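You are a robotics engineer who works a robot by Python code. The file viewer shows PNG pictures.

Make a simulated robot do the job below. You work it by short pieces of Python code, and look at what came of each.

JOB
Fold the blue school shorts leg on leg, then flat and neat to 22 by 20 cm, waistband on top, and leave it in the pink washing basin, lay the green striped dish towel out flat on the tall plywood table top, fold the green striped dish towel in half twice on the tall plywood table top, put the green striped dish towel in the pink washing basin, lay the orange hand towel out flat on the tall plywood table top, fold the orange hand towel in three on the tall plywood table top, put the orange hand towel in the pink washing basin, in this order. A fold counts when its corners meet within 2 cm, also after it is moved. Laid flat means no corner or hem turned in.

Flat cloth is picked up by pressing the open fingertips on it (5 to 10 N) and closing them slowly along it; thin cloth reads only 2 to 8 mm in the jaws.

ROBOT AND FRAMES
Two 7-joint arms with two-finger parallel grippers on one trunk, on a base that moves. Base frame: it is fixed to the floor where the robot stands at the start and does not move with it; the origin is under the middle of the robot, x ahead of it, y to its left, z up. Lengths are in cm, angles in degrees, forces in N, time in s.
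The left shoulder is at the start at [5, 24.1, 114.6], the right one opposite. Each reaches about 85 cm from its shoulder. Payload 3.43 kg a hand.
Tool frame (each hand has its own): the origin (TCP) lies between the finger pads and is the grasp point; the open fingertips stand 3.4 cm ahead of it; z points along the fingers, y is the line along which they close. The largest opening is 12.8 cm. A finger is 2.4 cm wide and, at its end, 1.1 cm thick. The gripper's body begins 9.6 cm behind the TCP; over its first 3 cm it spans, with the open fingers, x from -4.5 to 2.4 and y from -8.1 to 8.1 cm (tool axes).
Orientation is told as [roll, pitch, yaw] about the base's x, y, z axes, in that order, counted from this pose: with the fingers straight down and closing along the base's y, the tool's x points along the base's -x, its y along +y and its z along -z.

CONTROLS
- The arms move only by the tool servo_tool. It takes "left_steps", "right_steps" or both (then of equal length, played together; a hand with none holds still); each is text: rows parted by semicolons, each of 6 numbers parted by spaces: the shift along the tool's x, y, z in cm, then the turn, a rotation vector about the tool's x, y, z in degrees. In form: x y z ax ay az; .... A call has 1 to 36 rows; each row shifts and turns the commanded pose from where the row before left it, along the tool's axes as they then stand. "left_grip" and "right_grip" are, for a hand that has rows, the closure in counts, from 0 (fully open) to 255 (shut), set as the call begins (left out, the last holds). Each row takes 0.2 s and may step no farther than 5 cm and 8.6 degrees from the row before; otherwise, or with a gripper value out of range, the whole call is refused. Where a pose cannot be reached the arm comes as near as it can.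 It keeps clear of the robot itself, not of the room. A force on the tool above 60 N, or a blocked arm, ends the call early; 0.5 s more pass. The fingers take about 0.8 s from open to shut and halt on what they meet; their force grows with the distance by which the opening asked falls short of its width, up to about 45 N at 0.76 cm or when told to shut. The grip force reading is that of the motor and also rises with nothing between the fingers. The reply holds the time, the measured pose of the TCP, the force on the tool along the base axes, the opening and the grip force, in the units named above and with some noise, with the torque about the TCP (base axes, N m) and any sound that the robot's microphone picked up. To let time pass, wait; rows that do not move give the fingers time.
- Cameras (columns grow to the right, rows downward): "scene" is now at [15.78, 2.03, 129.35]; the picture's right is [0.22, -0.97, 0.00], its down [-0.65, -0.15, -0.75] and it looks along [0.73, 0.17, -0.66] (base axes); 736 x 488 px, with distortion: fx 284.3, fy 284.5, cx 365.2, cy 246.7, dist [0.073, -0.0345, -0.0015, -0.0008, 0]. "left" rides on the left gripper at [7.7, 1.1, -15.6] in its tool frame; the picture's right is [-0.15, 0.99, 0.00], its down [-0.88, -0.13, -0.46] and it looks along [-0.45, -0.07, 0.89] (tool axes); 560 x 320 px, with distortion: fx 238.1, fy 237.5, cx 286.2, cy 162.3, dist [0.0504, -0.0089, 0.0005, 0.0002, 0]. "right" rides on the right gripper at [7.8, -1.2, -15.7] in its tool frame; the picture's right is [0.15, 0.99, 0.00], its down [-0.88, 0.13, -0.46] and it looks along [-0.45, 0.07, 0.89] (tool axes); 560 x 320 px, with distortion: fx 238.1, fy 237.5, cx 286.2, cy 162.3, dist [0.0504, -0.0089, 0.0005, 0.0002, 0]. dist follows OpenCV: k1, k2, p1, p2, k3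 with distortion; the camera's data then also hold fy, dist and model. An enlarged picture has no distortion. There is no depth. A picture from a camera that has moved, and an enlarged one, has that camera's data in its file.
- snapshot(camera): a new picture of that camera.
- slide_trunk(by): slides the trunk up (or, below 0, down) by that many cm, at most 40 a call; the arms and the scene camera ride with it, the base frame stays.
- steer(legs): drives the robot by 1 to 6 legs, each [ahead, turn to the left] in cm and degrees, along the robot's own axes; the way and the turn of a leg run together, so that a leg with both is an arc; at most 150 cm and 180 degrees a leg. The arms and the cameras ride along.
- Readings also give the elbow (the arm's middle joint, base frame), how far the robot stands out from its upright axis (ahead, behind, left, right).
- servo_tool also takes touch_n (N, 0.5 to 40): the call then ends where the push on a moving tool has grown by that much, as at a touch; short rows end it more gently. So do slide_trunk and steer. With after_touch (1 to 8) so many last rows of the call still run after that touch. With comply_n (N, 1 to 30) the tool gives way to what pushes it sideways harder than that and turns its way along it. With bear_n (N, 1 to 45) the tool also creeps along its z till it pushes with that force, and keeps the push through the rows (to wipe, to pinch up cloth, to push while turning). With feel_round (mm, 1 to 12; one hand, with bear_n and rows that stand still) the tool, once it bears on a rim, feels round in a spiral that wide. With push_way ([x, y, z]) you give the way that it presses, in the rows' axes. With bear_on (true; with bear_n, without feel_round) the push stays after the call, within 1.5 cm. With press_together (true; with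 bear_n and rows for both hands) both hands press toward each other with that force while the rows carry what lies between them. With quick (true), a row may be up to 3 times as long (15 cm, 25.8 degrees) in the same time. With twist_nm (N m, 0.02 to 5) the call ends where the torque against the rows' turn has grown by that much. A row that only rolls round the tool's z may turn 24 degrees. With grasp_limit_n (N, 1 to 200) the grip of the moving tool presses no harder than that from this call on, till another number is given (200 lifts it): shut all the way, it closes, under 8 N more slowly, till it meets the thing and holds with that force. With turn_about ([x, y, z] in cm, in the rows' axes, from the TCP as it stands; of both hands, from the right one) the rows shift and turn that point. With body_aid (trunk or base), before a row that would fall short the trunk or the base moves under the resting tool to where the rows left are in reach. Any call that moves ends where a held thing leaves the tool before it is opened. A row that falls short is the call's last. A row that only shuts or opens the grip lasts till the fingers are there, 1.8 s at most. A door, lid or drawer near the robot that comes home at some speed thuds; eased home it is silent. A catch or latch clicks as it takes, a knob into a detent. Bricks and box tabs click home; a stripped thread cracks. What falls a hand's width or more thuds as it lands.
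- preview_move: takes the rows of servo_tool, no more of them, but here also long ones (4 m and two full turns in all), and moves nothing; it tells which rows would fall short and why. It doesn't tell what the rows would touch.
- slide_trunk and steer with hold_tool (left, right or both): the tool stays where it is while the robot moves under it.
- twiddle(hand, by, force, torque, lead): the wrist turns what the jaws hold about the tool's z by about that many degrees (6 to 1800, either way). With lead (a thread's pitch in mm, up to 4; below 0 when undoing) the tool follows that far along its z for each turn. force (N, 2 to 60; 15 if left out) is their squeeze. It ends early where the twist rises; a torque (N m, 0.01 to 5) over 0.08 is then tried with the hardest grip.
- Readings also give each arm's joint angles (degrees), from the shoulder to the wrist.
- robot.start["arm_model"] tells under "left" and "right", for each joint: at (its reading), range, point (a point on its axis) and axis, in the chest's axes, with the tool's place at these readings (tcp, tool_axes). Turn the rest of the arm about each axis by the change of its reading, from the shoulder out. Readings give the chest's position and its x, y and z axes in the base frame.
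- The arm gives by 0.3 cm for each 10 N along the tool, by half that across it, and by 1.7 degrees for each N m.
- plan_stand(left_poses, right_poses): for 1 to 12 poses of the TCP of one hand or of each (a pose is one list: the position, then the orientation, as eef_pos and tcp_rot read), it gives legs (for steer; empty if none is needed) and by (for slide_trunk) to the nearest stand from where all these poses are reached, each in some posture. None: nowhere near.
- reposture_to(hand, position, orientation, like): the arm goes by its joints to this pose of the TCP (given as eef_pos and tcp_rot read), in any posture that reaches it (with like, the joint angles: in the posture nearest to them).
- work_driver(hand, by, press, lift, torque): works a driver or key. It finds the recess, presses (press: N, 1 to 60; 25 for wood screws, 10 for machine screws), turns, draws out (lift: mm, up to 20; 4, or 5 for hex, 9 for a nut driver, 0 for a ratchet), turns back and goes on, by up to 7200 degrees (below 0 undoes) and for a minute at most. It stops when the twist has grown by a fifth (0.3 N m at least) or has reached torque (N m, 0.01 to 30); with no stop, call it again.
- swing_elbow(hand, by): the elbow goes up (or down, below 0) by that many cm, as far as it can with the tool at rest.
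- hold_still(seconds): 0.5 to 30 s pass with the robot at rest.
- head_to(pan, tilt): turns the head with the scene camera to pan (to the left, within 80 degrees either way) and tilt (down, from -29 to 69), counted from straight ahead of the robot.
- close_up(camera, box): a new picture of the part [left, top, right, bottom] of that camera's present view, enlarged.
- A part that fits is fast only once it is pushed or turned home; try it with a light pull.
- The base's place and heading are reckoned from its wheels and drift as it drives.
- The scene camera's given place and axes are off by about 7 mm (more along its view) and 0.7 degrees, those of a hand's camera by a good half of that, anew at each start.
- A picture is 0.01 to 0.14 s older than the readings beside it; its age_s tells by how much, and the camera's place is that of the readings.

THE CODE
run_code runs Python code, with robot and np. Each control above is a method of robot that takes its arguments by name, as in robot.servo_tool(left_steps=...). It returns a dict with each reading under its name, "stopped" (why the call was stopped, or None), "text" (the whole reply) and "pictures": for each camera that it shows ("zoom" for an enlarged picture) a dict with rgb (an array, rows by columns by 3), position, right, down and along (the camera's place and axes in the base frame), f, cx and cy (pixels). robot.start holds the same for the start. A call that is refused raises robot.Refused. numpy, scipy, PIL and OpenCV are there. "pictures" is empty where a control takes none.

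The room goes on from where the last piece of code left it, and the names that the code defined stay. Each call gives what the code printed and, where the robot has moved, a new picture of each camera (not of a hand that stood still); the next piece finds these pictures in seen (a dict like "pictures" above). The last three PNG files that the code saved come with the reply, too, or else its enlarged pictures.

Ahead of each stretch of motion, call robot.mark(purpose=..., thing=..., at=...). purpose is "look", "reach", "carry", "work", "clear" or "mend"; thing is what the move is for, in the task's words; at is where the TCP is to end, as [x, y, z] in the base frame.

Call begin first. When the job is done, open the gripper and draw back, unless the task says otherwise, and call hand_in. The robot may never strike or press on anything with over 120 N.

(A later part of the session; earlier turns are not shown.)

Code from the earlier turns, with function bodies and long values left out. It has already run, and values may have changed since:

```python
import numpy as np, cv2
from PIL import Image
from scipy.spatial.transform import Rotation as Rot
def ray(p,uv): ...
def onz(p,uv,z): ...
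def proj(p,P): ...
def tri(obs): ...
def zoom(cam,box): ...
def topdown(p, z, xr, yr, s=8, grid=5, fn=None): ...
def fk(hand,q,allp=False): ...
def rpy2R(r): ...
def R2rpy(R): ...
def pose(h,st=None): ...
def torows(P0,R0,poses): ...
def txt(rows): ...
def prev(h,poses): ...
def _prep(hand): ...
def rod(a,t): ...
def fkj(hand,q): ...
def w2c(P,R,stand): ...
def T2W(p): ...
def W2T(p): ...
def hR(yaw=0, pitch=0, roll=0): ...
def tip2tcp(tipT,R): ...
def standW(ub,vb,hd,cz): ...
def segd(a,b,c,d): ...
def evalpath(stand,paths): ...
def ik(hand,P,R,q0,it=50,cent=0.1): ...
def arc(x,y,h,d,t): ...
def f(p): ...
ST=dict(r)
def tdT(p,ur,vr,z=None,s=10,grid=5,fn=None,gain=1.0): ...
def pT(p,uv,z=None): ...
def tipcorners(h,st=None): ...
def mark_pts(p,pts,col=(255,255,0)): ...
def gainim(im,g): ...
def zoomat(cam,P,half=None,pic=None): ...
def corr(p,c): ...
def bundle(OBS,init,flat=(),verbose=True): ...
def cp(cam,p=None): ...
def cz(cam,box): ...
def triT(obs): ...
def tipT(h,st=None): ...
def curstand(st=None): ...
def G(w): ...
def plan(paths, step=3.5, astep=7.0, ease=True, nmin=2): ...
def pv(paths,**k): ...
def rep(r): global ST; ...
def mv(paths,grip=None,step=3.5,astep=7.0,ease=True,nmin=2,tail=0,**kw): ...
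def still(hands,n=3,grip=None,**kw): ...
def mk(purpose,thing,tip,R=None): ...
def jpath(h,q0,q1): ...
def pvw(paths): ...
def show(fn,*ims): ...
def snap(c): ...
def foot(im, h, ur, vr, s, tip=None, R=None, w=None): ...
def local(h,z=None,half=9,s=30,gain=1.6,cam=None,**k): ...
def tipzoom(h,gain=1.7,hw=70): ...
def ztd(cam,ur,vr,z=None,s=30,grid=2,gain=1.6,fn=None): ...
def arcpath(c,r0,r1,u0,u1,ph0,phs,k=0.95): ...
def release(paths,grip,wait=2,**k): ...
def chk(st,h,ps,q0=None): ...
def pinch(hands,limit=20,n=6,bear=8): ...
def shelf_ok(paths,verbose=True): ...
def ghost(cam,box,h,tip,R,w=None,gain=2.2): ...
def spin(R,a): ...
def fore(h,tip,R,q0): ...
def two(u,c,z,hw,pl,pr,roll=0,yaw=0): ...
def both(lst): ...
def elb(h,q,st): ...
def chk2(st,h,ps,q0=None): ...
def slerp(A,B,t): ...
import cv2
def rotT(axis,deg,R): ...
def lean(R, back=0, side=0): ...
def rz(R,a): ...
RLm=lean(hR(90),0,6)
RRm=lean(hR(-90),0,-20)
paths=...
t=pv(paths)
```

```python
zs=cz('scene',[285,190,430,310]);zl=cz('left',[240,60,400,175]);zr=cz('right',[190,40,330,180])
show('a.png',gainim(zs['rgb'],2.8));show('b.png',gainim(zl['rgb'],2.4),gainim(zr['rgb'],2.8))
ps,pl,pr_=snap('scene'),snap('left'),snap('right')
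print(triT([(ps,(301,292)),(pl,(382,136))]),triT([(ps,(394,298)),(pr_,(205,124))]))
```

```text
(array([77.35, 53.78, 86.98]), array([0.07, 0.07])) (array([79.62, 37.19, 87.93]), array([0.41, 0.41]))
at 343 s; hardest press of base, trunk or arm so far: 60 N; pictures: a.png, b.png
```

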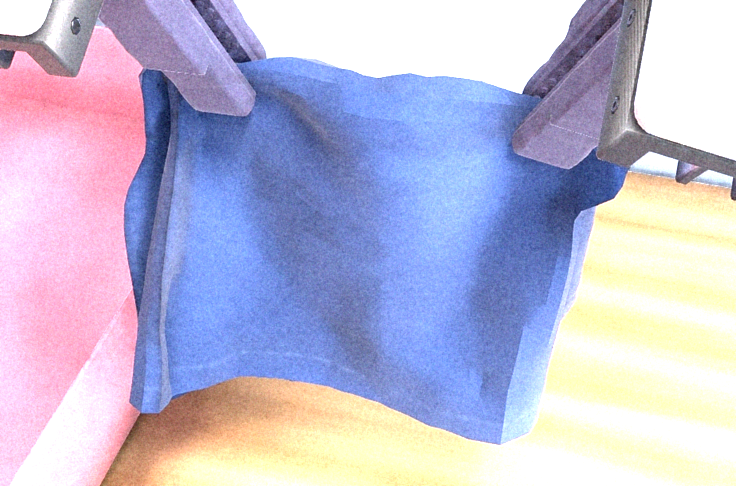

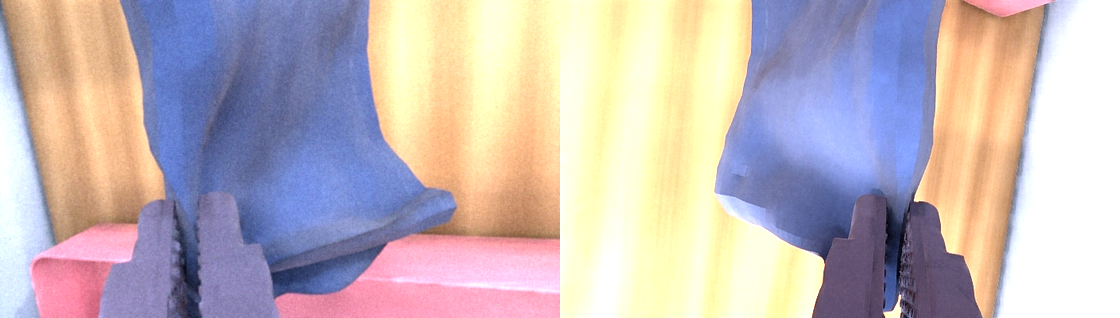

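```python
mk('carry','blue school shorts',(82.8,49.8,102.6),lean(RLm,28))
r=rep(robot.head_to(pan=18,tilt=40))
p=snap('scene');im=gainim(p['rgb'],1.5).copy()
for c in proj(p,[T2W([u,93,z]) for u in (62,55,45) for z in (95,105)]): cv2.circle(im,(int(c[0]),int(c[1])),2,(255,0,0),-1)
Image.fromarray(im).resize((1472,976)).save('b.png')
for hd in (23,27):
    st=standW(33.55,28.7,hd,114.4);print(hd)
    chk2(st,'left',[((88,70,102.6),lean(RLm,32)),((96,83,97),lean(RLm,38)),((96,83,93),lean(RLm,38)),((86,81,85),lean(RLm,35)),((75,78.5,78.5),lean(RLm,30))])
    chk2(st,'right',[((88,57.5,102.9),lean(RRm,32)),((96,70.5,97),lean(hR(-90),38,-28)),((96,70.5,93),lean(hR(-90),38,-28)),((86,68.5,85),lean(hR(-90),35,-26)),((75,66,78.8),lean(hR(-90),30,-24))])
```

```text
t=344.6 stop=None
  L tip [ 82.82  49.74 102.51] w=0.62 gf=25.9 F=[-1.8  1.  -0.4] q=[  86   21  -64   98 -108   92  -43]
  R tip [ 82.89  37.29 102.79] w=0.70 gf=33.7 F=[ 1.7 -3.4 -0.8] q=[ 115   44  -95  124 -100   76   10]
  * hardest press of base, trunk or arm so far: 60 N
  * stops so far: 2
23
   l [ 88.   70.  102.6] err 0.0/0.0 [ 91  37 -71  76 -97  77 -76] elbow [ 46.  79. 116.] wrist [ 74.  73. 125.]
   l [96 83 97] err 0.0/0.0 [  90   20  -69   22  -88   65 -118] elbow [ 53.  73. 115.] wrist [ 79.  86. 118.]
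   l [96 83 93] err 0.0/0.0 [  86   21  -71   24  -86   61 -118] elbow [ 52.  73. 113.] wrist [ 79.  86. 114.]
   l [86 81 85] err 0.0/0.0 [ 74  46 -76  69 -92  53 -97] elbow [ 41.  81. 108.] wrist [ 71.  84. 107.]
   l [75.  78.5 78.5] err 0.0/0.0 [ 65  62 -79  92 -99  49 -86] elbow [ 32.  83. 108.] wrist [ 62.  81. 102.]
   r [ 88.   57.5 102.9] err 0.0/0.0 [ 109    7  -97   81 -104   72    5] elbow [ 75.  18. 124.] wrist [ 75.  48. 124.]
   r [96.  70.5 97. ] err 0.0/0.0 [  93  -17  -96   31 -111   51  -18] elbow [ 70.  30. 116.] wrist [ 81.  58. 116.]
   r [96.  70.5 93. ] err 0.0/0.0 [  89  -18  -97   31 -114   48  -16] elbow [ 70.  30. 114.] wrist [ 81.  58. 112.]
   r [86.  68.5 85. ] err 0.0/0.0 [  86  -11 -105   60 -127   55   13] elbow [ 72.  27. 112.] wrist [ 72.  57. 105.]
   r [75.  66.  78.8] err 0.0/0.0 [  81  -12 -108   75 -134   64   30] elbow [ 71.  28. 109.] wrist [ 63.  55. 100.]
27
   l [ 88.   70.  102.6] err 0.0/0.0 [ 92  30 -72  71 -96  76 -79] elbow [ 46.  77. 116.] wrist [ 74.  73. 125.]
   l [96 83 97] err 2.6/3.8 [  92    7  -67    8  -87   64 -127] elbow [ 54.  68. 116.] wrist [ 79.  86. 118.]
   l [96 83 93] err 2.5/3.5 [  89    8  -69    8  -85   61 -129] elbow [ 54.  68. 114.] wrist [ 79.  86. 114.]
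   l [86 81 85] err 0.0/0.0 [  74   39  -75   63  -93   55 -100] elbow [ 41.  80. 108.] wrist [ 71.  84. 107.]
   l [75.  78.5 78.5] err 0.0/0.0 [ 66  55 -79  88 -99  51 -88] elbow [ 32.  82. 107.] wrist [ 62.  81. 102.]
   r [ 88.   57.5 102.9] err 0.0/0.0 [ 110   13  -98   85 -105   73    8] elbow [ 77.  18. 125.] wrist [ 75.  48. 124.]
   r [96.  70.5 97. ] err 0.0/0.0 [  95   -8  -98   43 -113   53  -10] elbow [ 73.  29. 117.] wrist [ 81.  58. 116.]
   r [96.  70.5 93. ] err 0.0/0.0 [  91   -8 -100   43 -116   50   -8] elbow [ 73.  29. 115.] wrist [ 81.  58. 112.]
   r [86.  68.5 85. ] err 0.0/0.0 [  88   -5 -106   66 -128   57   18] elbow [ 74.  28. 113.] wrist [ 72.  57. 105.]
   r [75.  66.  78.8] err 0.0/0.0 [  83   -8 -109   79 -134   65   35] elbow [ 73.  29. 110.] wrist [ 63.  55. 100.]
at 345 s; hardest press of base, trunk or arm so far: 60 N; pictures: scene, b.png
```

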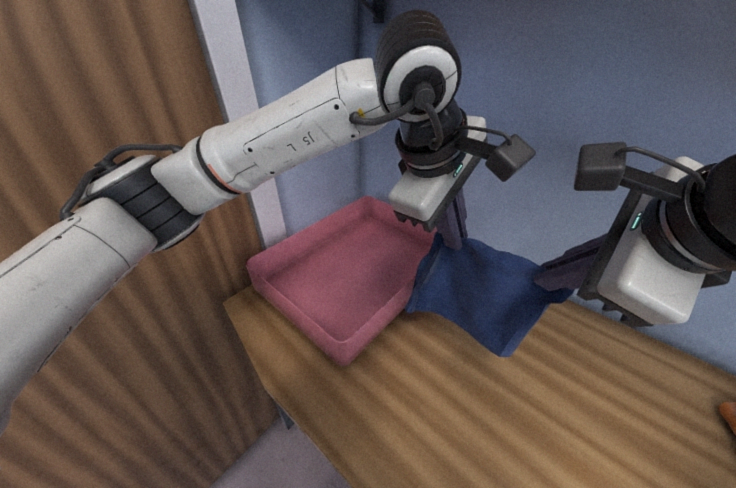

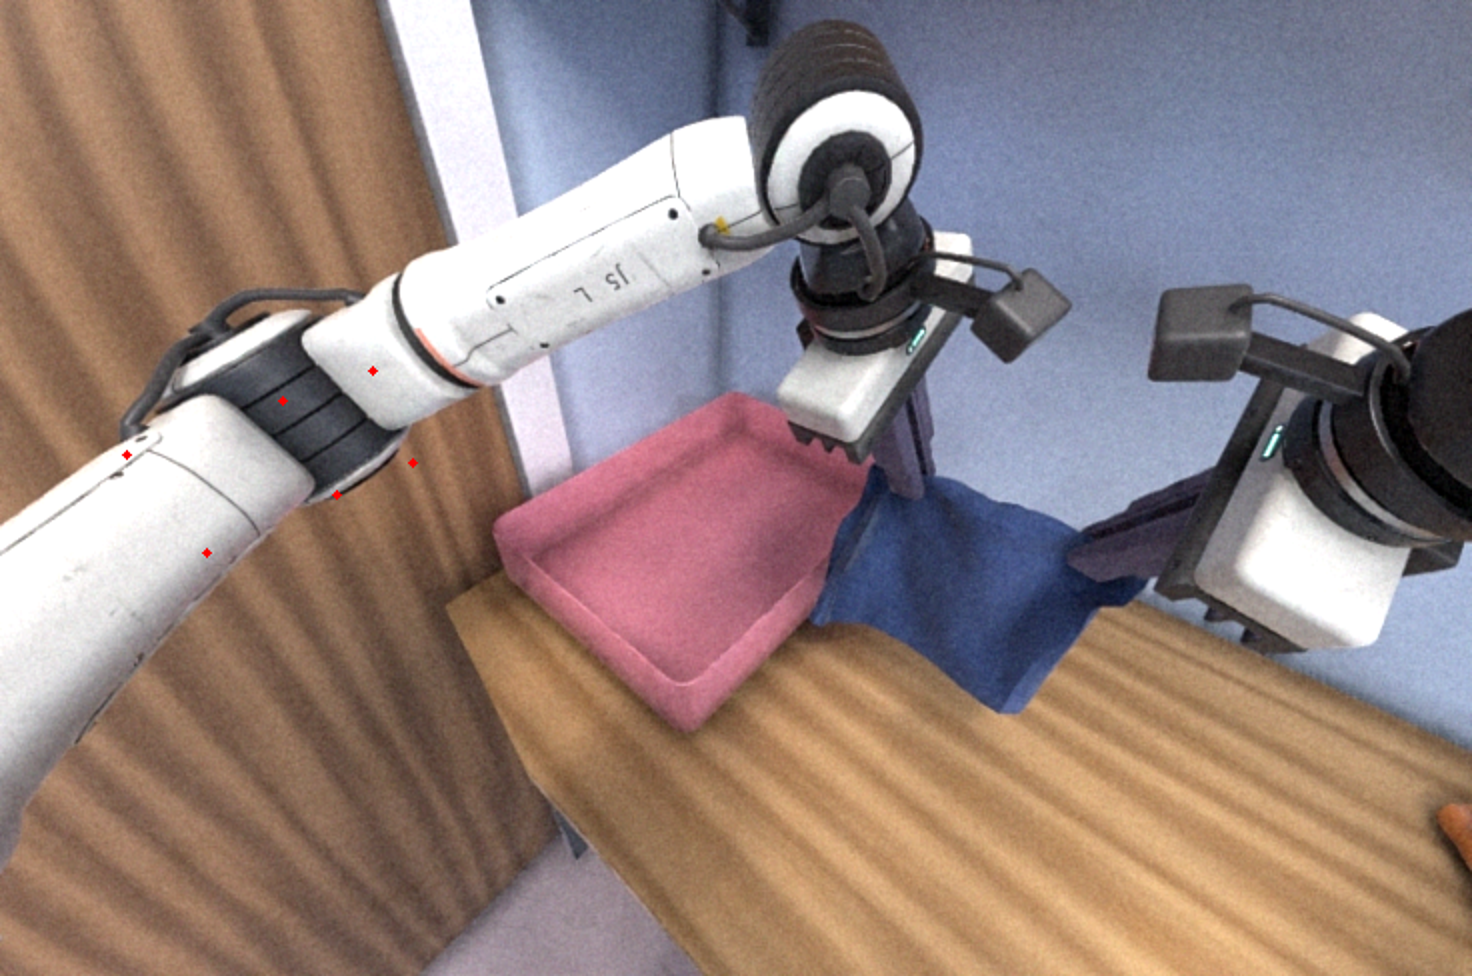

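```python
def pk(u,v,z,back,sl,sr,sep=12.6,dz=0.3,du=0.1):
    return ((u,v,z),lean(hR(90),back,sl)),((u+du,v-sep,z+dz),lean(hR(-90),back,sr))
paths=both([pk(86,60,102.8,34,4,-21),pk(93,76,102.5,44,0,-24),pk(98,82.5,97,50,-3,-26)])
t=pv(paths);print(t,shelf_ok(paths))
```

```text
highest point under the shelf: 132.1
12 rows: every row is in reach True
at 345 s; hardest press of base, trunk or arm so far: 60 N; pictures: scene
```

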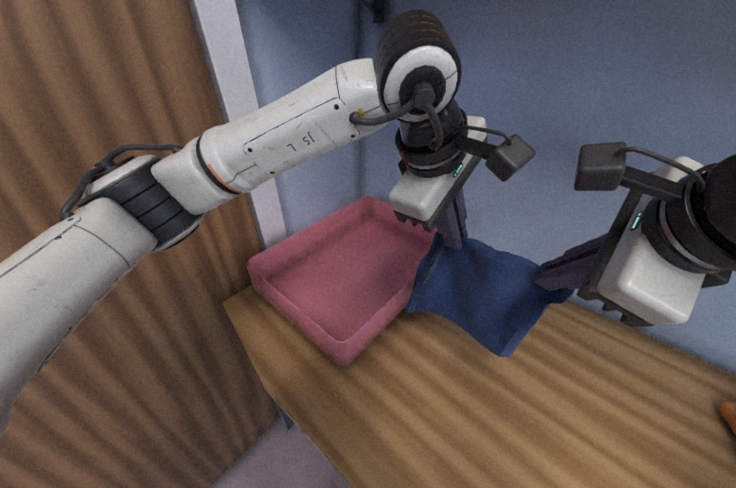

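```python
mk('carry','blue school shorts',(98,82.5,97),lean(hR(90),50,-3))
mv(paths,step=3.0)
p=snap('scene');im=gainim(p['rgb'],1.5).copy()
for c in proj(p,[T2W([u,93,z]) for u in (62,55,45) for z in (95,105)]): cv2.circle(im,(int(c[0]),int(c[1])),2,(255,0,0),-1)
Image.fromarray(im).resize((1472,976)).save('b.png')
print(W2T(ST['left_elbow']))
```

```text
t=348.3 stop=None
  L tip [97.99 82.5  97.  ] w=0.60 gf=25.9 F=[0.6 2.1 1.9] q=[  77   31  -60   54 -113   52  -94]
  R tip [98.05 69.89 97.4 ] w=0.60 gf=30.1 F=[ 0.6 -3.1  0.7] q=[  94  -16 -105   38 -123   49   -5]
  * left joints allow a turn about the tool's z of: [80.0, -290.0]
  * right joints allow a turn about the tool's z of: [190.0, -100.0]
  * hardest press of base, trunk or arm so far: 60 N
  * stops so far: 2
[ 48.04157862  76.61472916 109.1       ]
at 349 s; hardest press of base, trunk or arm so far: 60 N; pictures: scene, right, left, b.png
```

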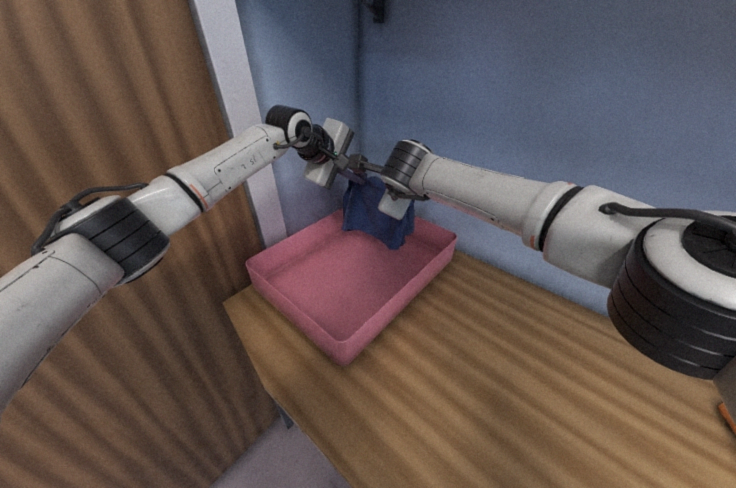

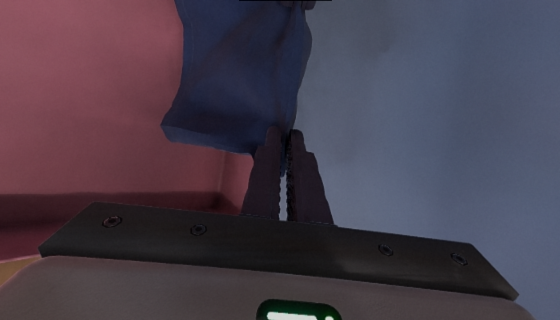

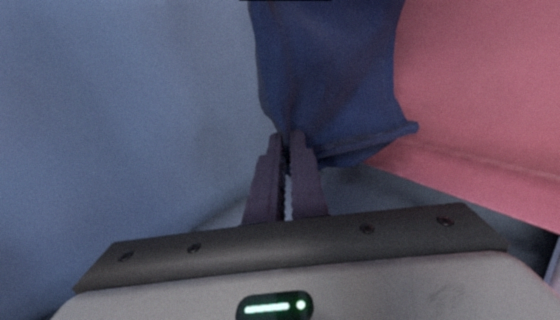

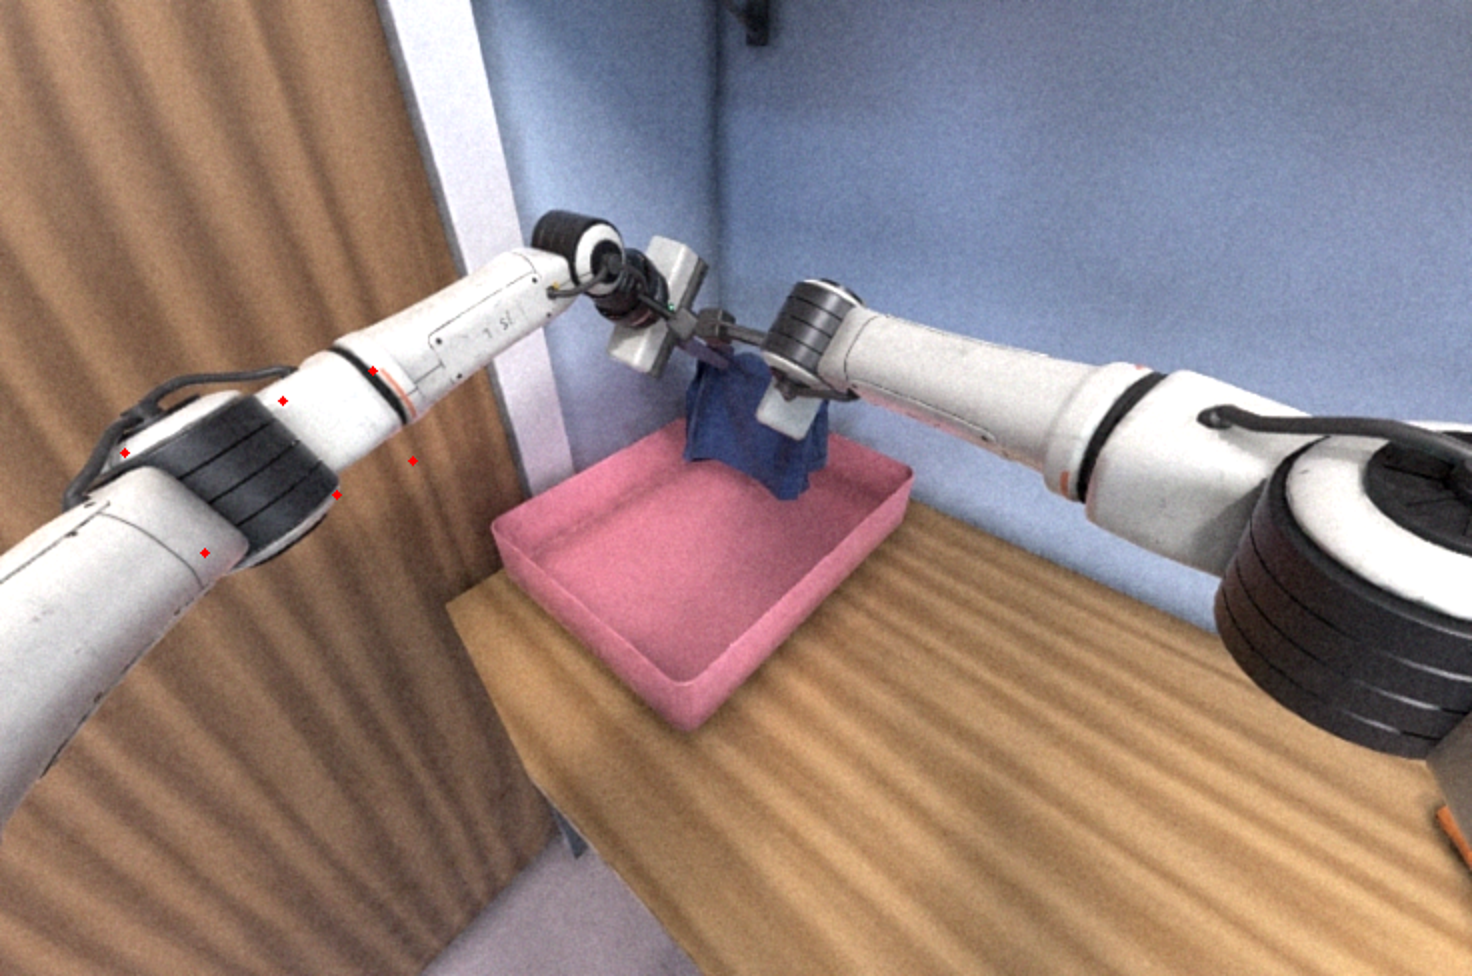

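```python
z=cz('scene',[120,130,290,270]);im=gainim(z['rgb'],1.8).copy()
for zz in (95,100,105,110):
    c=proj(z,[T2W([64,93,zz]),T2W([64,87.5,zz]),T2W([52,87.5,zz])]).astype(int)
    cv2.polylines(im,[c.reshape(-1,1,2)],False,(255,0,0),1)
show('a.png',im,gainim(zoom('scene',[325,150,435,260])['rgb'],2.6))
ps,pl,pr_=snap('scene'),snap('left'),snap('right')
print(triT([(ps,(342,230)),(pl,(418,127))]),triT([(ps,(393,250)),(pr_,(161,126))]))
show('b.png',gainim(pl['rgb'],2.2),gainim(pr_['rgb'],2.8))
```

```text
(array([93.57, 86.23, 81.24]), array([0.19, 0.19])) (array([95.86, 70.17, 80.94]), array([0.3, 0.3]))
at 352 s; hardest press of base, trunk or arm so far: 60 N; pictures: a.png, b.png
```

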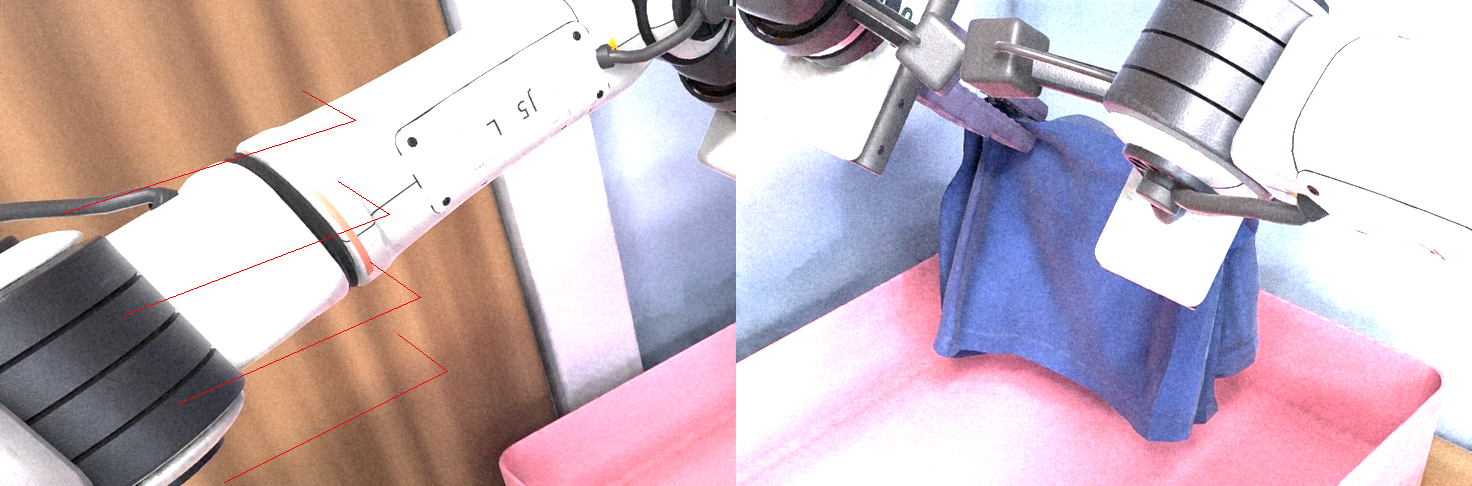

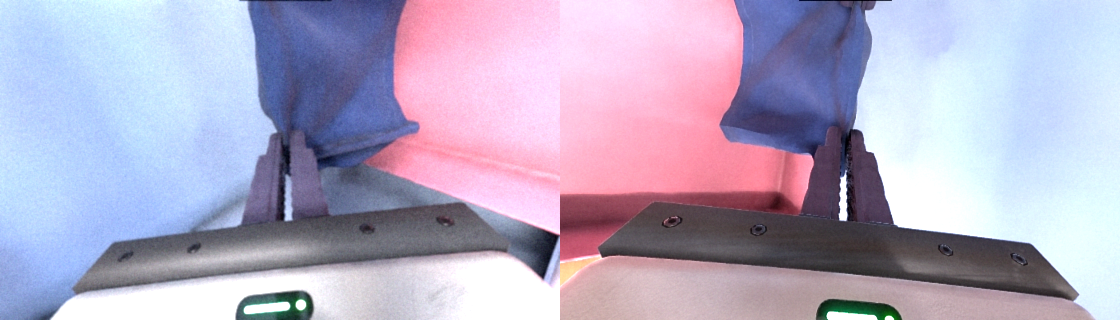

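```python
paths=both([pk(98.6,83.2,93.2,52,-3,-26),pk(96,82.6,91.6,52,-3,-26),pk(90.5,81.3,89.2,50,-3,-26)])
t=pv(paths);print(t)
if 'short' not in t:
    mk('carry','blue school shorts',(90.5,81.3,89.2),lean(hR(90),50,-3))
    mv(paths,step=2.5)
    ps,pl,pr_=snap('scene'),snap('left'),snap('right')
    show('a.png',gainim(zoom('scene',[300,180,440,290])['rgb'],2.6))
    show('b.png',gainim(pl['rgb'],2.2),gainim(pr_['rgb'],2.8))
```

```text
5 rows: right hand would fall short: row 1 (row 1: the arm would meet the robot's body; short by 0.8 cm and 0.0 degrees; another posture of the arm reaches the last pose; with body_aid the robot looks for a place from which the rows are in reach)
at 352 s; hardest press of base, trunk or arm so far: 60 N; pictures: scene
```

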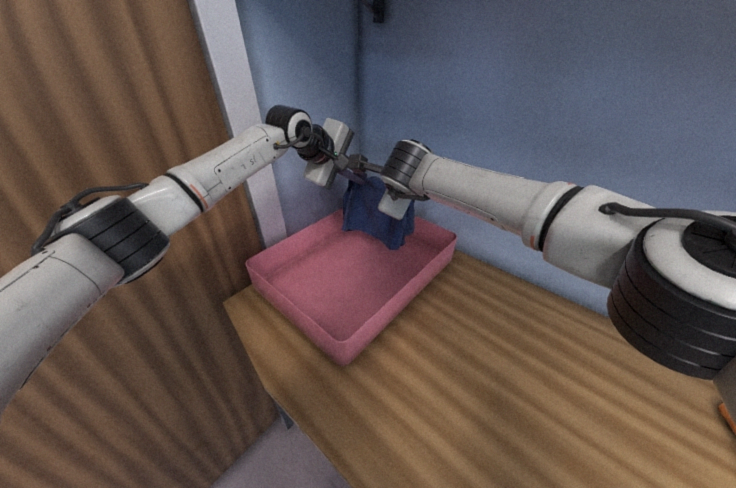

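```python
for sl,sr,v0 in ((-3,-26,82.5),(-1,-27,82.5),(0,-28,83),(-1,-29,83)):
    paths=both([pk(98,v0,93.2,52,sl,sr),pk(95.6,v0-0.5,91.6,52,sl,sr),pk(90.3,v0-1.7,89.2,50,sl,sr)])
    print(sl,sr,v0,pv(paths,step=2.5))
```

```text
-3 -26 82.5 7 rows: every row is in reach
-1 -27 82.5 7 rows: every row is in reach
0 -28 83 7 rows: every row is in reach
-1 -29 83 7 rows: every row is in reach
at 352 s; hardest press of base, trunk or arm so far: 60 N; pictures: scene
```

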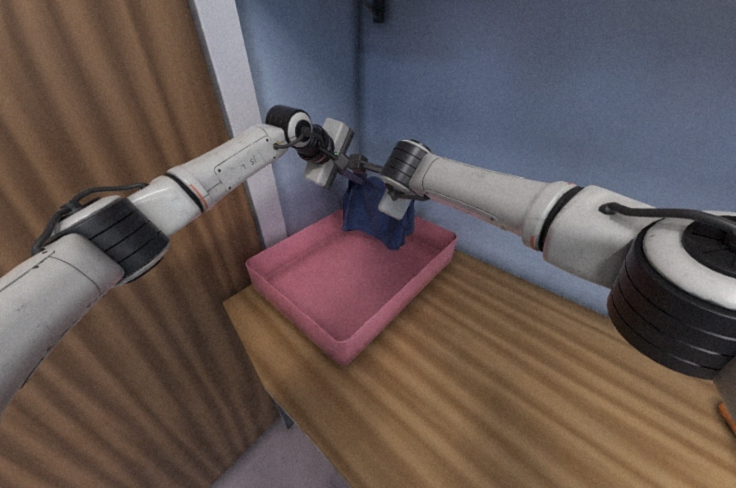

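```python
paths=both([pk(98,83,93.2,52,-1,-28),pk(95.6,82.5,91.6,52,-1,-28),pk(90.3,81.3,89.2,50,-1,-27)])
t=pv(paths,step=2.5);print(t)
if 'short' not in t:
    mk('carry','blue school shorts',(90.3,81.3,89.2),lean(hR(90),50,-1))
    mv(paths,step=2.5)
    ps,pl,pr_=snap('scene'),snap('left'),snap('right')
    show('a.png',gainim(zoom('scene',[300,180,440,290])['rgb'],2.6))
    show('b.png',gainim(pl['rgb'],2.2),gainim(pr_['rgb'],2.8))
```

```text
7 rows: every row is in reach
t=354.1 stop=None
  L tip [90.23 81.27 89.29] w=0.60 gf=25.5 F=[-1.4  1.5 -0.3] q=[  62   46  -59   77 -114   45  -86]
  R tip [90.44 68.66 89.53] w=0.60 gf=29.9 F=[ 0.9 -4.6 -0.6] q=[  90  -12 -111   61 -139   56   20]
  * left joints allow a turn about the tool's z of: [90.0, -300.0]
  * right joints allow a turn about the tool's z of: [170.0, -70.0]
  * hardest press of base, trunk or arm so far: 60 N
  * stops so far: 2
at 354 s; hardest press of base, trunk or arm so far: 60 N; pictures: scene, right, left, a.png, b.png
```

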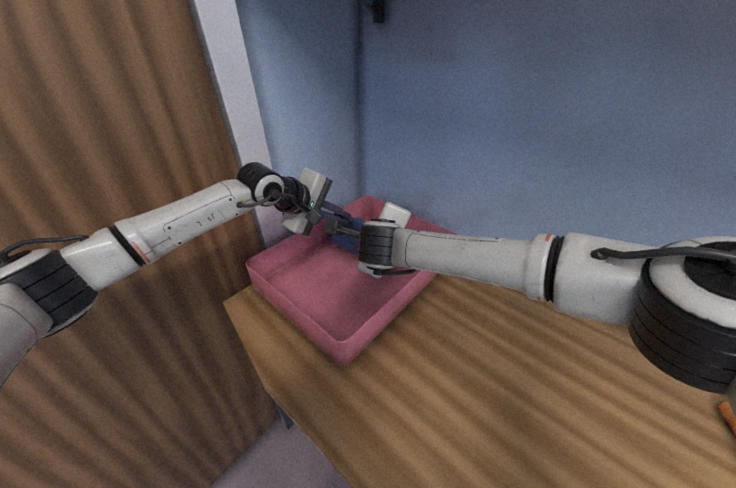

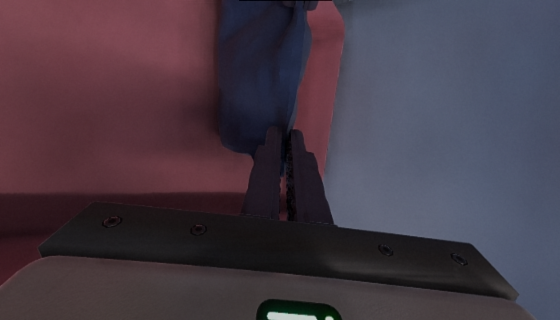

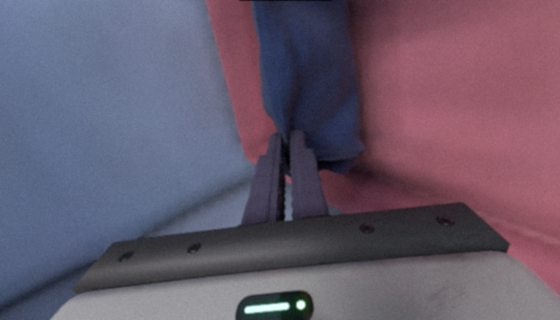

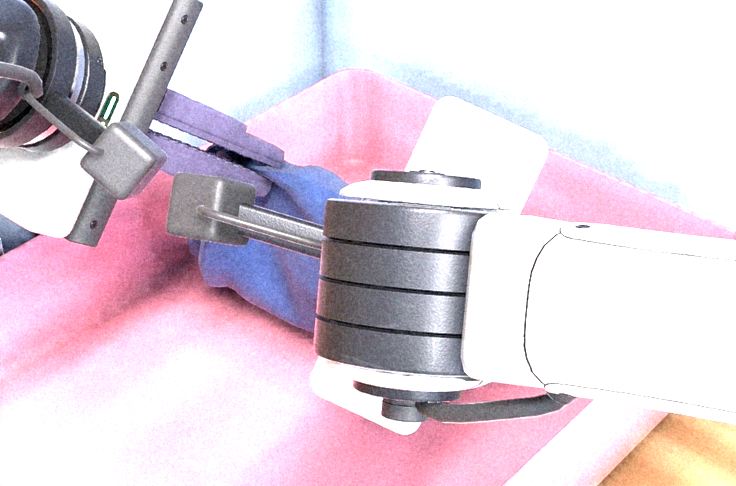

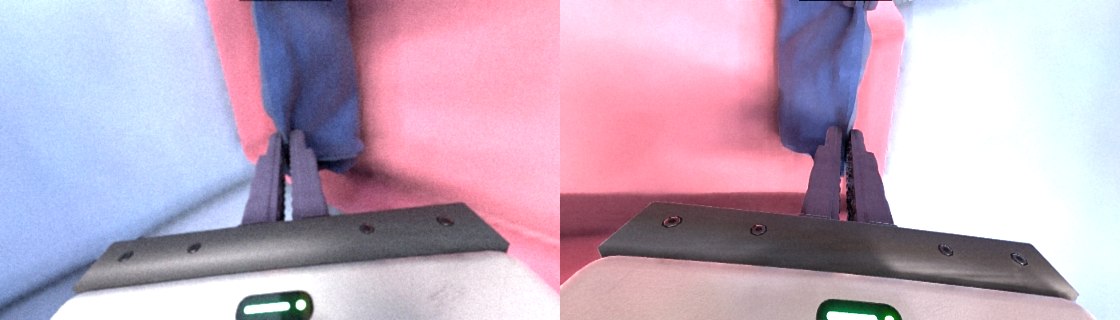

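```python
def rimpts():
    P=[];u0,u1,v0,v1,r_=66.0,110.3,59.1,92.2,2.0
    for u in np.arange(u0+r_,u1-r_,0.5):P+=[(u,v0),(u,v1)]
    for v in np.arange(v0+r_,v1-r_,0.5):P+=[(u0,v),(u1,v)]
    for cu,cv_,a0 in ((u0+r_,v0+r_,180),(u0+r_,v1-r_,90),(u1-r_,v1-r_,0),(u1-r_,v0+r_,270)):
        for a in range(a0,a0+91,15):P.append((cu+r_*np.cos(np.radians(a)),cv_+r_*np.sin(np.radians(a))))
    return np.array([T2W([a,b,z]) for a,b in P for z in (83.8,82,80,78)])
RIM=rimpts()
def boxd(X,lo,hi): return np.linalg.norm(np.maximum(0,np.maximum(np.array(lo)-X,X-np.array(hi))),axis=1).min()
def rimclear(tip,R,w=0.7):
    X=(RIM-tip2tcp(tip,R))@R
    return round(min(boxd(X,(-4.5,-8.1,-20),(2.4,8.1,-9.6)),boxd(X,(-1.4,-w/2-2.3,-9.6),(1.4,w/2+2.3,0)),boxd(X,(-1.2,-w/2-1.1,0),(1.2,w/2+1.1,3.4)),boxd(X,(5,-3,-19),(10.5,3,-14))),1)
for args in ((77,80,78.8,36,7,-18),(77,80,78.8,42,7,-18),(77,79,78.8,40,8,-17),(75,79,79.3,34,8,-17),(78,79.5,78.8,42,7,-18)):
    a,b=pk(*args);print(args,rimclear(*a,w=2.6),rimclear(*b,w=2.6))
```

```text
(77, 80, 78.8, 36, 7, -18) 1.8 1.1
(77, 80, 78.8, 42, 7, -18) 1.2 0.5
(77, 79, 78.8, 40, 8, -17) 1.4 1.1
(75, 79, 79.3, 34, 8, -17) 1.3 1.6
(78, 79.5, 78.8, 42, 7, -18) 0.6 0.0
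at 354 s; hardest press of base, trunk or arm so far: 60 N; pictures: none, as the robot has not moved
```

```python
L_=[pk(85,80.3,85.6,43,3,-23),pk(80.5,79.4,81.6,36,7,-18),pk(77,79,78.9,33,8,-17)]
paths=both(L_)
def pathclear(paths,w=0.7,**k):
    out={}
    for h,rows in plan(paths,**k).items():
        P,R=pose(h);m=[]
        for r_ in rows:
            P=P+R@r_[:3];R=R@Rot.from_rotvec(r_[3:],degrees=True).as_matrix();m.append(rimclear(W2T(P+3.4*R[:,2]),R,w))
        out[h]=m
    return out
t=pv(paths,step=2.2);c=pathclear(paths,step=2.2);print(t,c)
if 'short' not in t and min(min(v) for v in c.values())>1.2:
    mk('carry','blue school shorts',(77,79,78.9),L_[-1][0][1])
    mv(paths,step=2.2)
    ps,pl,pr_=snap('scene'),snap('left'),snap('right')
    show('a.png',gainim(zoom('scene',[240,190,460,370])['rgb'],2.2))
    show('b.png',gainim(pl['rgb'],2.2),gainim(pr_['rgb'],2.8))
```

```text
9 rows: right hand would fall short: row 9 (row 9: the arm would meet the robot's body; short by 1.0 cm and 1.0 degrees; the last pose is in reach with the trunk moved by -10.0 cm; with body_aid the robot looks for a place from which the rows are in reach) {'left': [np.float64(10.0), np.float64(9.5), np.float64(8.0), np.float64(6.5), np.float64(5.0), np.float64(3.6), np.float64(2.5), np.float64(2.1), np.float64(2.2)], 'right': [np.float64(5.4), np.float64(4.9), np.float64(4.4), np.float64(3.9), np.float64(3.2), np.float64(2.6), np.float64(1.9), np.float64(1.8), np.float64(1.8)]}
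at 354 s; hardest press of base, trunk or arm so far: 60 N; pictures: scene
```

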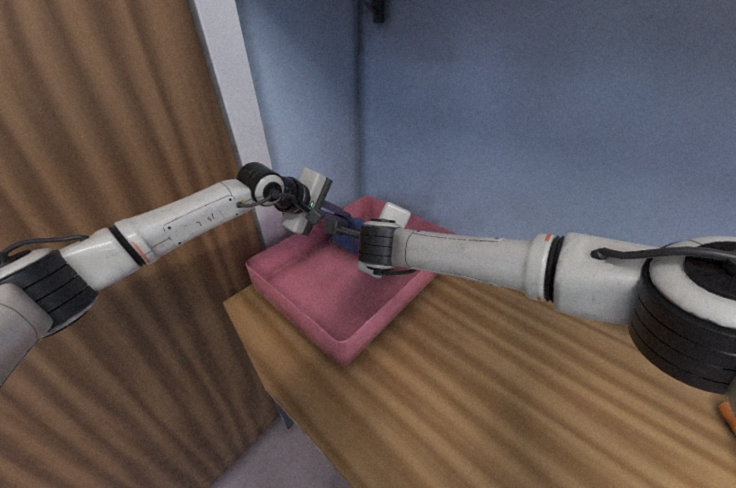

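```python
best=None
for v_,bk,sl,sr in ((78.5,32,4,-22),(78,32,4,-22),(78,30,3,-24),(77.5,30,3,-24)):
    L_=[pk(85,80.1,85.6,43,1,-25),pk(80.5,v_+0.5,81.6,35,sl-1,sr-1),pk(77,v_,78.9,bk,sl,sr)]
    paths=both(L_);t=pv(paths,step=2.2);c={h:min(v) for h,v in pathclear(paths,step=2.2).items()};print(v_,bk,sl,sr,t[:120],c)
    if best is None and 'short' not in t and min(c.values())>1.2: best=(paths,L_)
if best:
    paths,L_=best;mk('carry','blue school shorts',L_[-1][0][0],L_[-1][0][1])
    mv(paths,step=2.2)
    ps,pl,pr_=snap('scene'),snap('left'),snap('right')
    show('a.png',gainim(zoom('scene',[240,190,460,370])['rgb'],2.2))
    show('b.png',gainim(pl['rgb'],2.2),gainim(pr_['rgb'],2.8))
```

```text
78.5 32 4 -22 9 rows: every row is in reach {'left': np.float64(2.7), 'right': np.float64(1.8)}
78 32 4 -22 9 rows: every row is in reach {'left': np.float64(2.7), 'right': np.float64(1.7)}
78 30 3 -24 9 rows: every row is in reach {'left': np.float64(3.0), 'right': np.float64(1.5)}
77.5 30 3 -24 9 rows: every row is in reach {'left': np.float64(3.0), 'right': np.float64(1.1)}
t=356.6 stop=None
  L tip [77.   78.6  78.96] w=0.60 gf=25.2 F=[0.2 0.5 0.7] q=[  54   58  -63   91 -108   54  -85]
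  R tip [77.05 66.01 79.26] w=0.60 gf=29.4 F=[ 0.8 -2.  -0.9] q=[  84  -14 -110   71 -130   63   29]
  * left joints allow a turn about the tool's z of: [90.0, -300.0]
  * right joints allow a turn about the tool's z of: [170.0, -60.0]
  * hardest press of base, trunk or arm so far: 60 N
  * stops so far: 2
at 357 s; hardest press of base, trunk or arm so far: 60 N; pictures: scene, right, left, a.png, b.png
```

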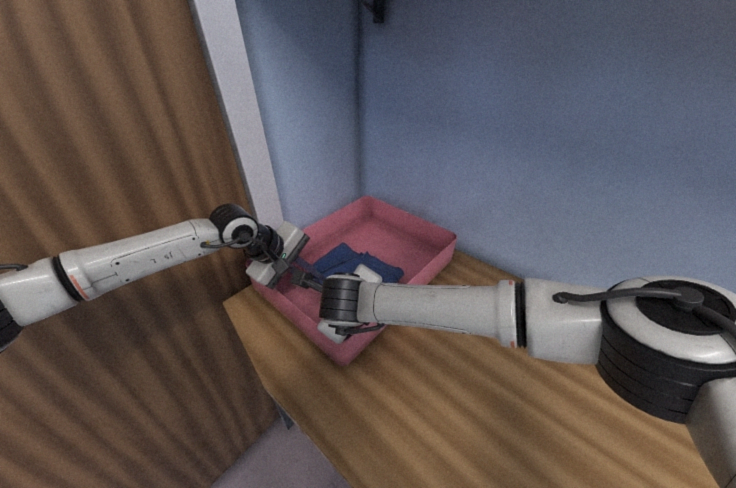

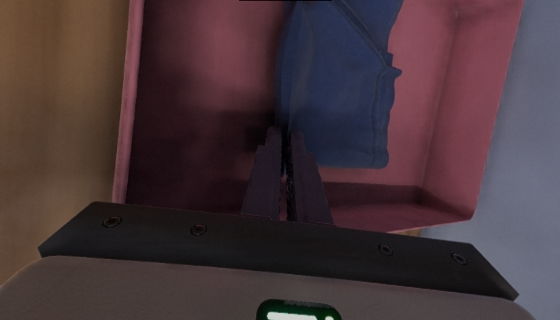

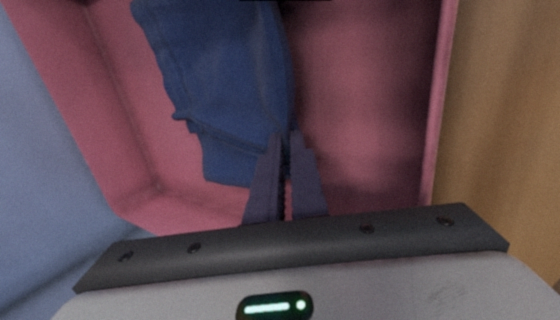

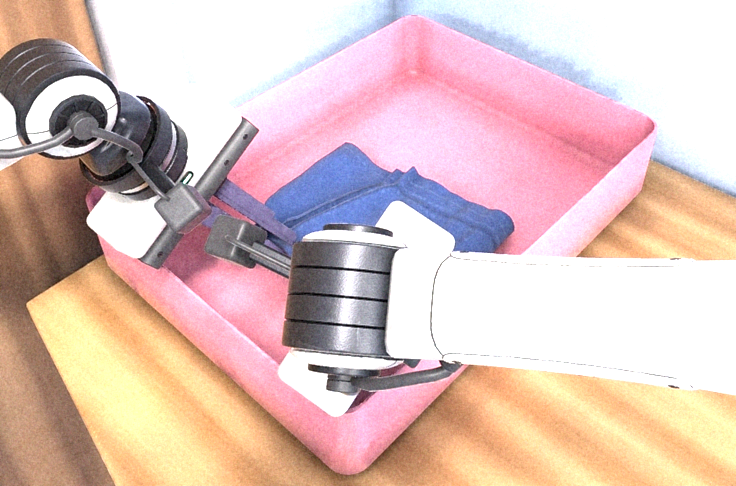

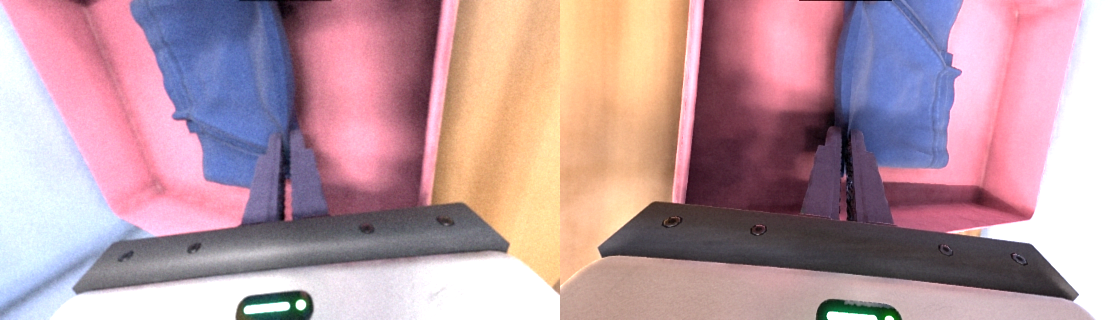

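```python
show('a.png',ztd('left',(72,98),(58,90),s=22,grid=2,gain=2.2,z=77.2),ztd('right',(72,98),(58,90),s=22,grid=2,gain=2.8,z=77.2))
show('b.png',gainim(zoom('left',[160,95,270,195])['rgb'],2.6),gainim(zoom('right',[330,0,440,100])['rgb'],3.2))
show('c.png',gainim(zoom('scene',[305,232,410,290])['rgb'],2.8))
```

```text
at 357 s; hardest press of base, trunk or arm so far: 60 N; pictures: a.png, b.png, c.png
```

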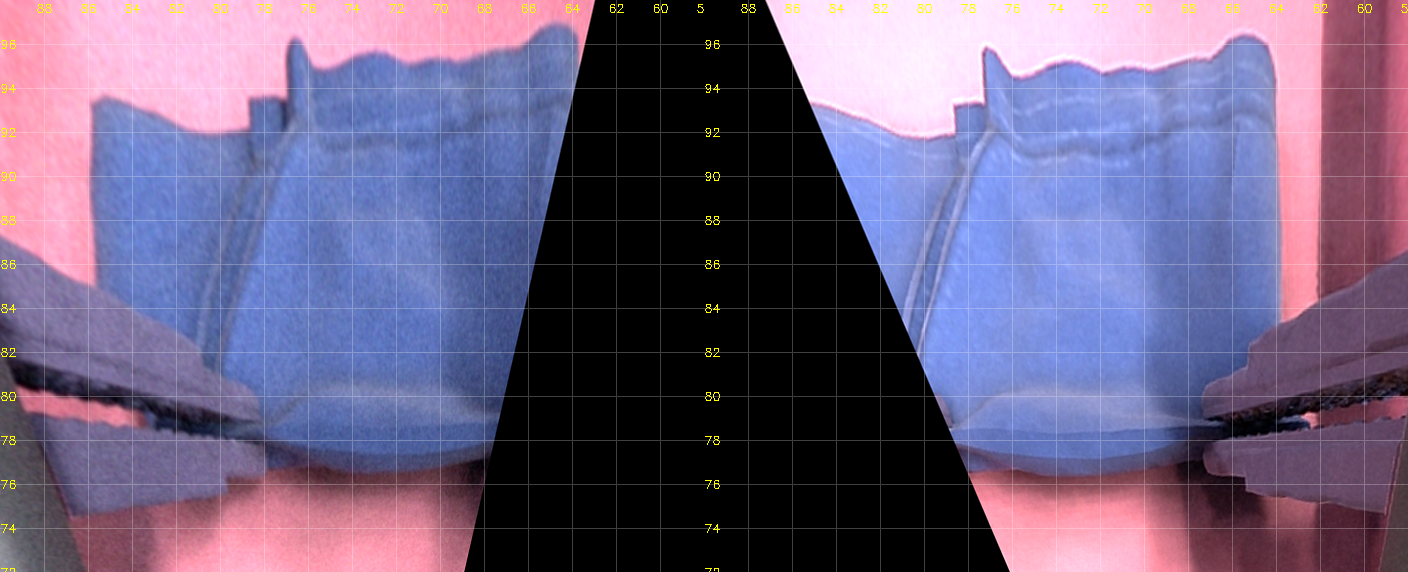

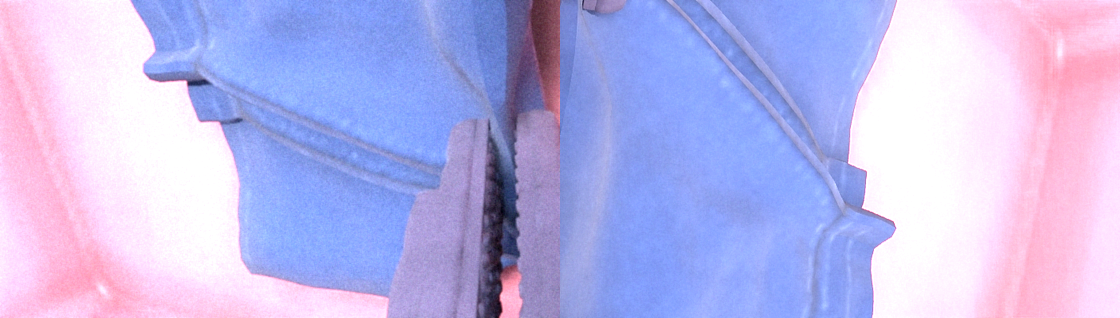

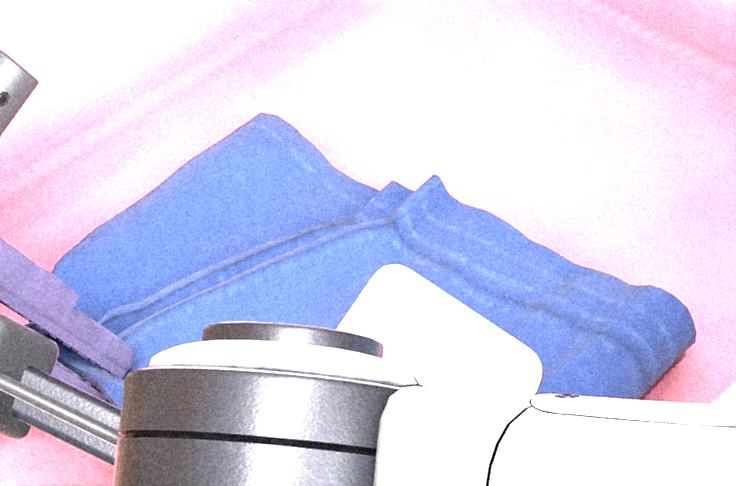

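```python
zl=cz('left',[160,95,270,195]);zr=cz('right',[330,0,440,100]);zs=cz('scene',[305,232,410,290])
print('hem outer',triT([(zl,(246,268)),(zs,(263,113))]))
print('top waist',triT([(zl,(143,68)),(zr,(335,225)),(zs,(437,176))]))
print('low waist',triT([(zl,(199,121)),(zr,(306,171)),(zs,(392,181))]))
print('hem at waist',triT([(zl,(221,123)),(zs,(380,189))]))
zr2=cz('right',[340,120,410,180]);zl2=cz('left',[115,0,185,60])
show('a.png',gainim(zr2['rgb'],3.4),gainim(zl2['rgb'],2.8))
show('b.png',gainim(zoom('scene',[310,236,355,266])['rgb'],3.0),gainim(zoom('left',[195,150,255,195])['rgb'],2.8))
```

```text
hem outer (array([92.19, 85.07, 78.07]), array([0.02, 0.02]))
top waist (array([92.63, 76.01, 79.31]), array([0.07, 0.09, 0.07]))
low waist (array([92.96, 78.58, 77.48]), array([0.07, 0.1 , 0.04]))
hem at waist (array([92.67, 79.  , 76.9 ]), array([0.11, 0.11]))
at 357 s; hardest press of base, trunk or arm so far: 60 N; pictures: a.png, b.png
```

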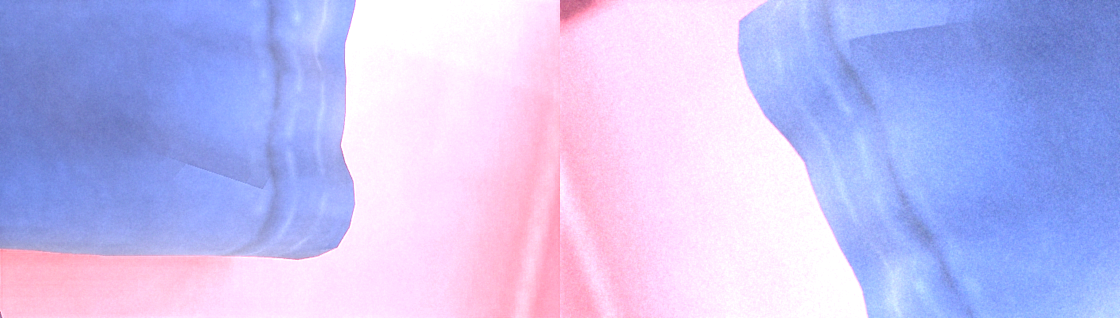

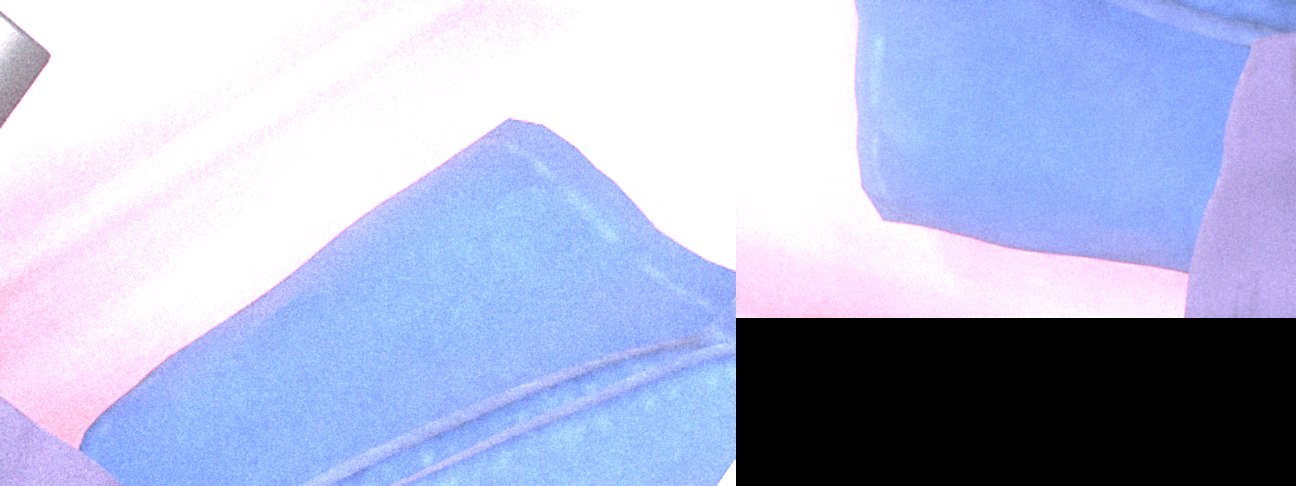

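```python
L_=[pk(75.2,78.6,79.2,30,4,-21),pk(74.5,78.8,82,28,4,-21),pk(75,79,88,26,4,-21)]
paths=both(L_)
a,b=L_[-1]
paths['left'].append(((79,79,90),lean(hR(80),28,2)));paths['right'].append(((76,55,93),lean(hR(-80),24,-20)))
t=pv(paths,step=2.5);c={h:min(v) for h,v in pathclear(paths,w=2.6,step=2.5).items()};print(t,c)
if 'short' not in t and min(c.values())>1.1:
    mk('clear','blue school shorts',(79,79,90),paths['left'][-1][1])
    release(paths,{'left':2.6,'right':2.6},wait=3,step=2.5)
    show('a.png',ztd('left',(70,98),(58,90),s=22,grid=2,gain=2.0,z=77.5),ztd('scene',(70,98),(58,90),s=22,grid=2,gain=2.2,z=77.5))
```

```text
11 rows: every row is in reach {'left': np.float64(2.3), 'right': np.float64(2.3)}
t=360.3 stop=None
  L tip [79.02 79.   89.91] w=2.60 gf=0.0 F=[-2.   1.5 -1.5] q=[  69   53  -60   89 -105   74  -92]
  R tip [75.98 55.04 92.99] w=2.60 gf=0.1 F=[ 0.3 -2.7 -0.5] q=[  99    8  -96  102 -113   76   17]
  * left joints allow a turn about the tool's z of: [80.0, -270.0]
  * right joints allow a turn about the tool's z of: [190.0, -190.0]
  * hardest press of base, trunk or arm so far: 60 N
  * stops so far: 2
at 360 s; hardest press of base, trunk or arm so far: 60 N; pictures: scene, right, left, a.png
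```

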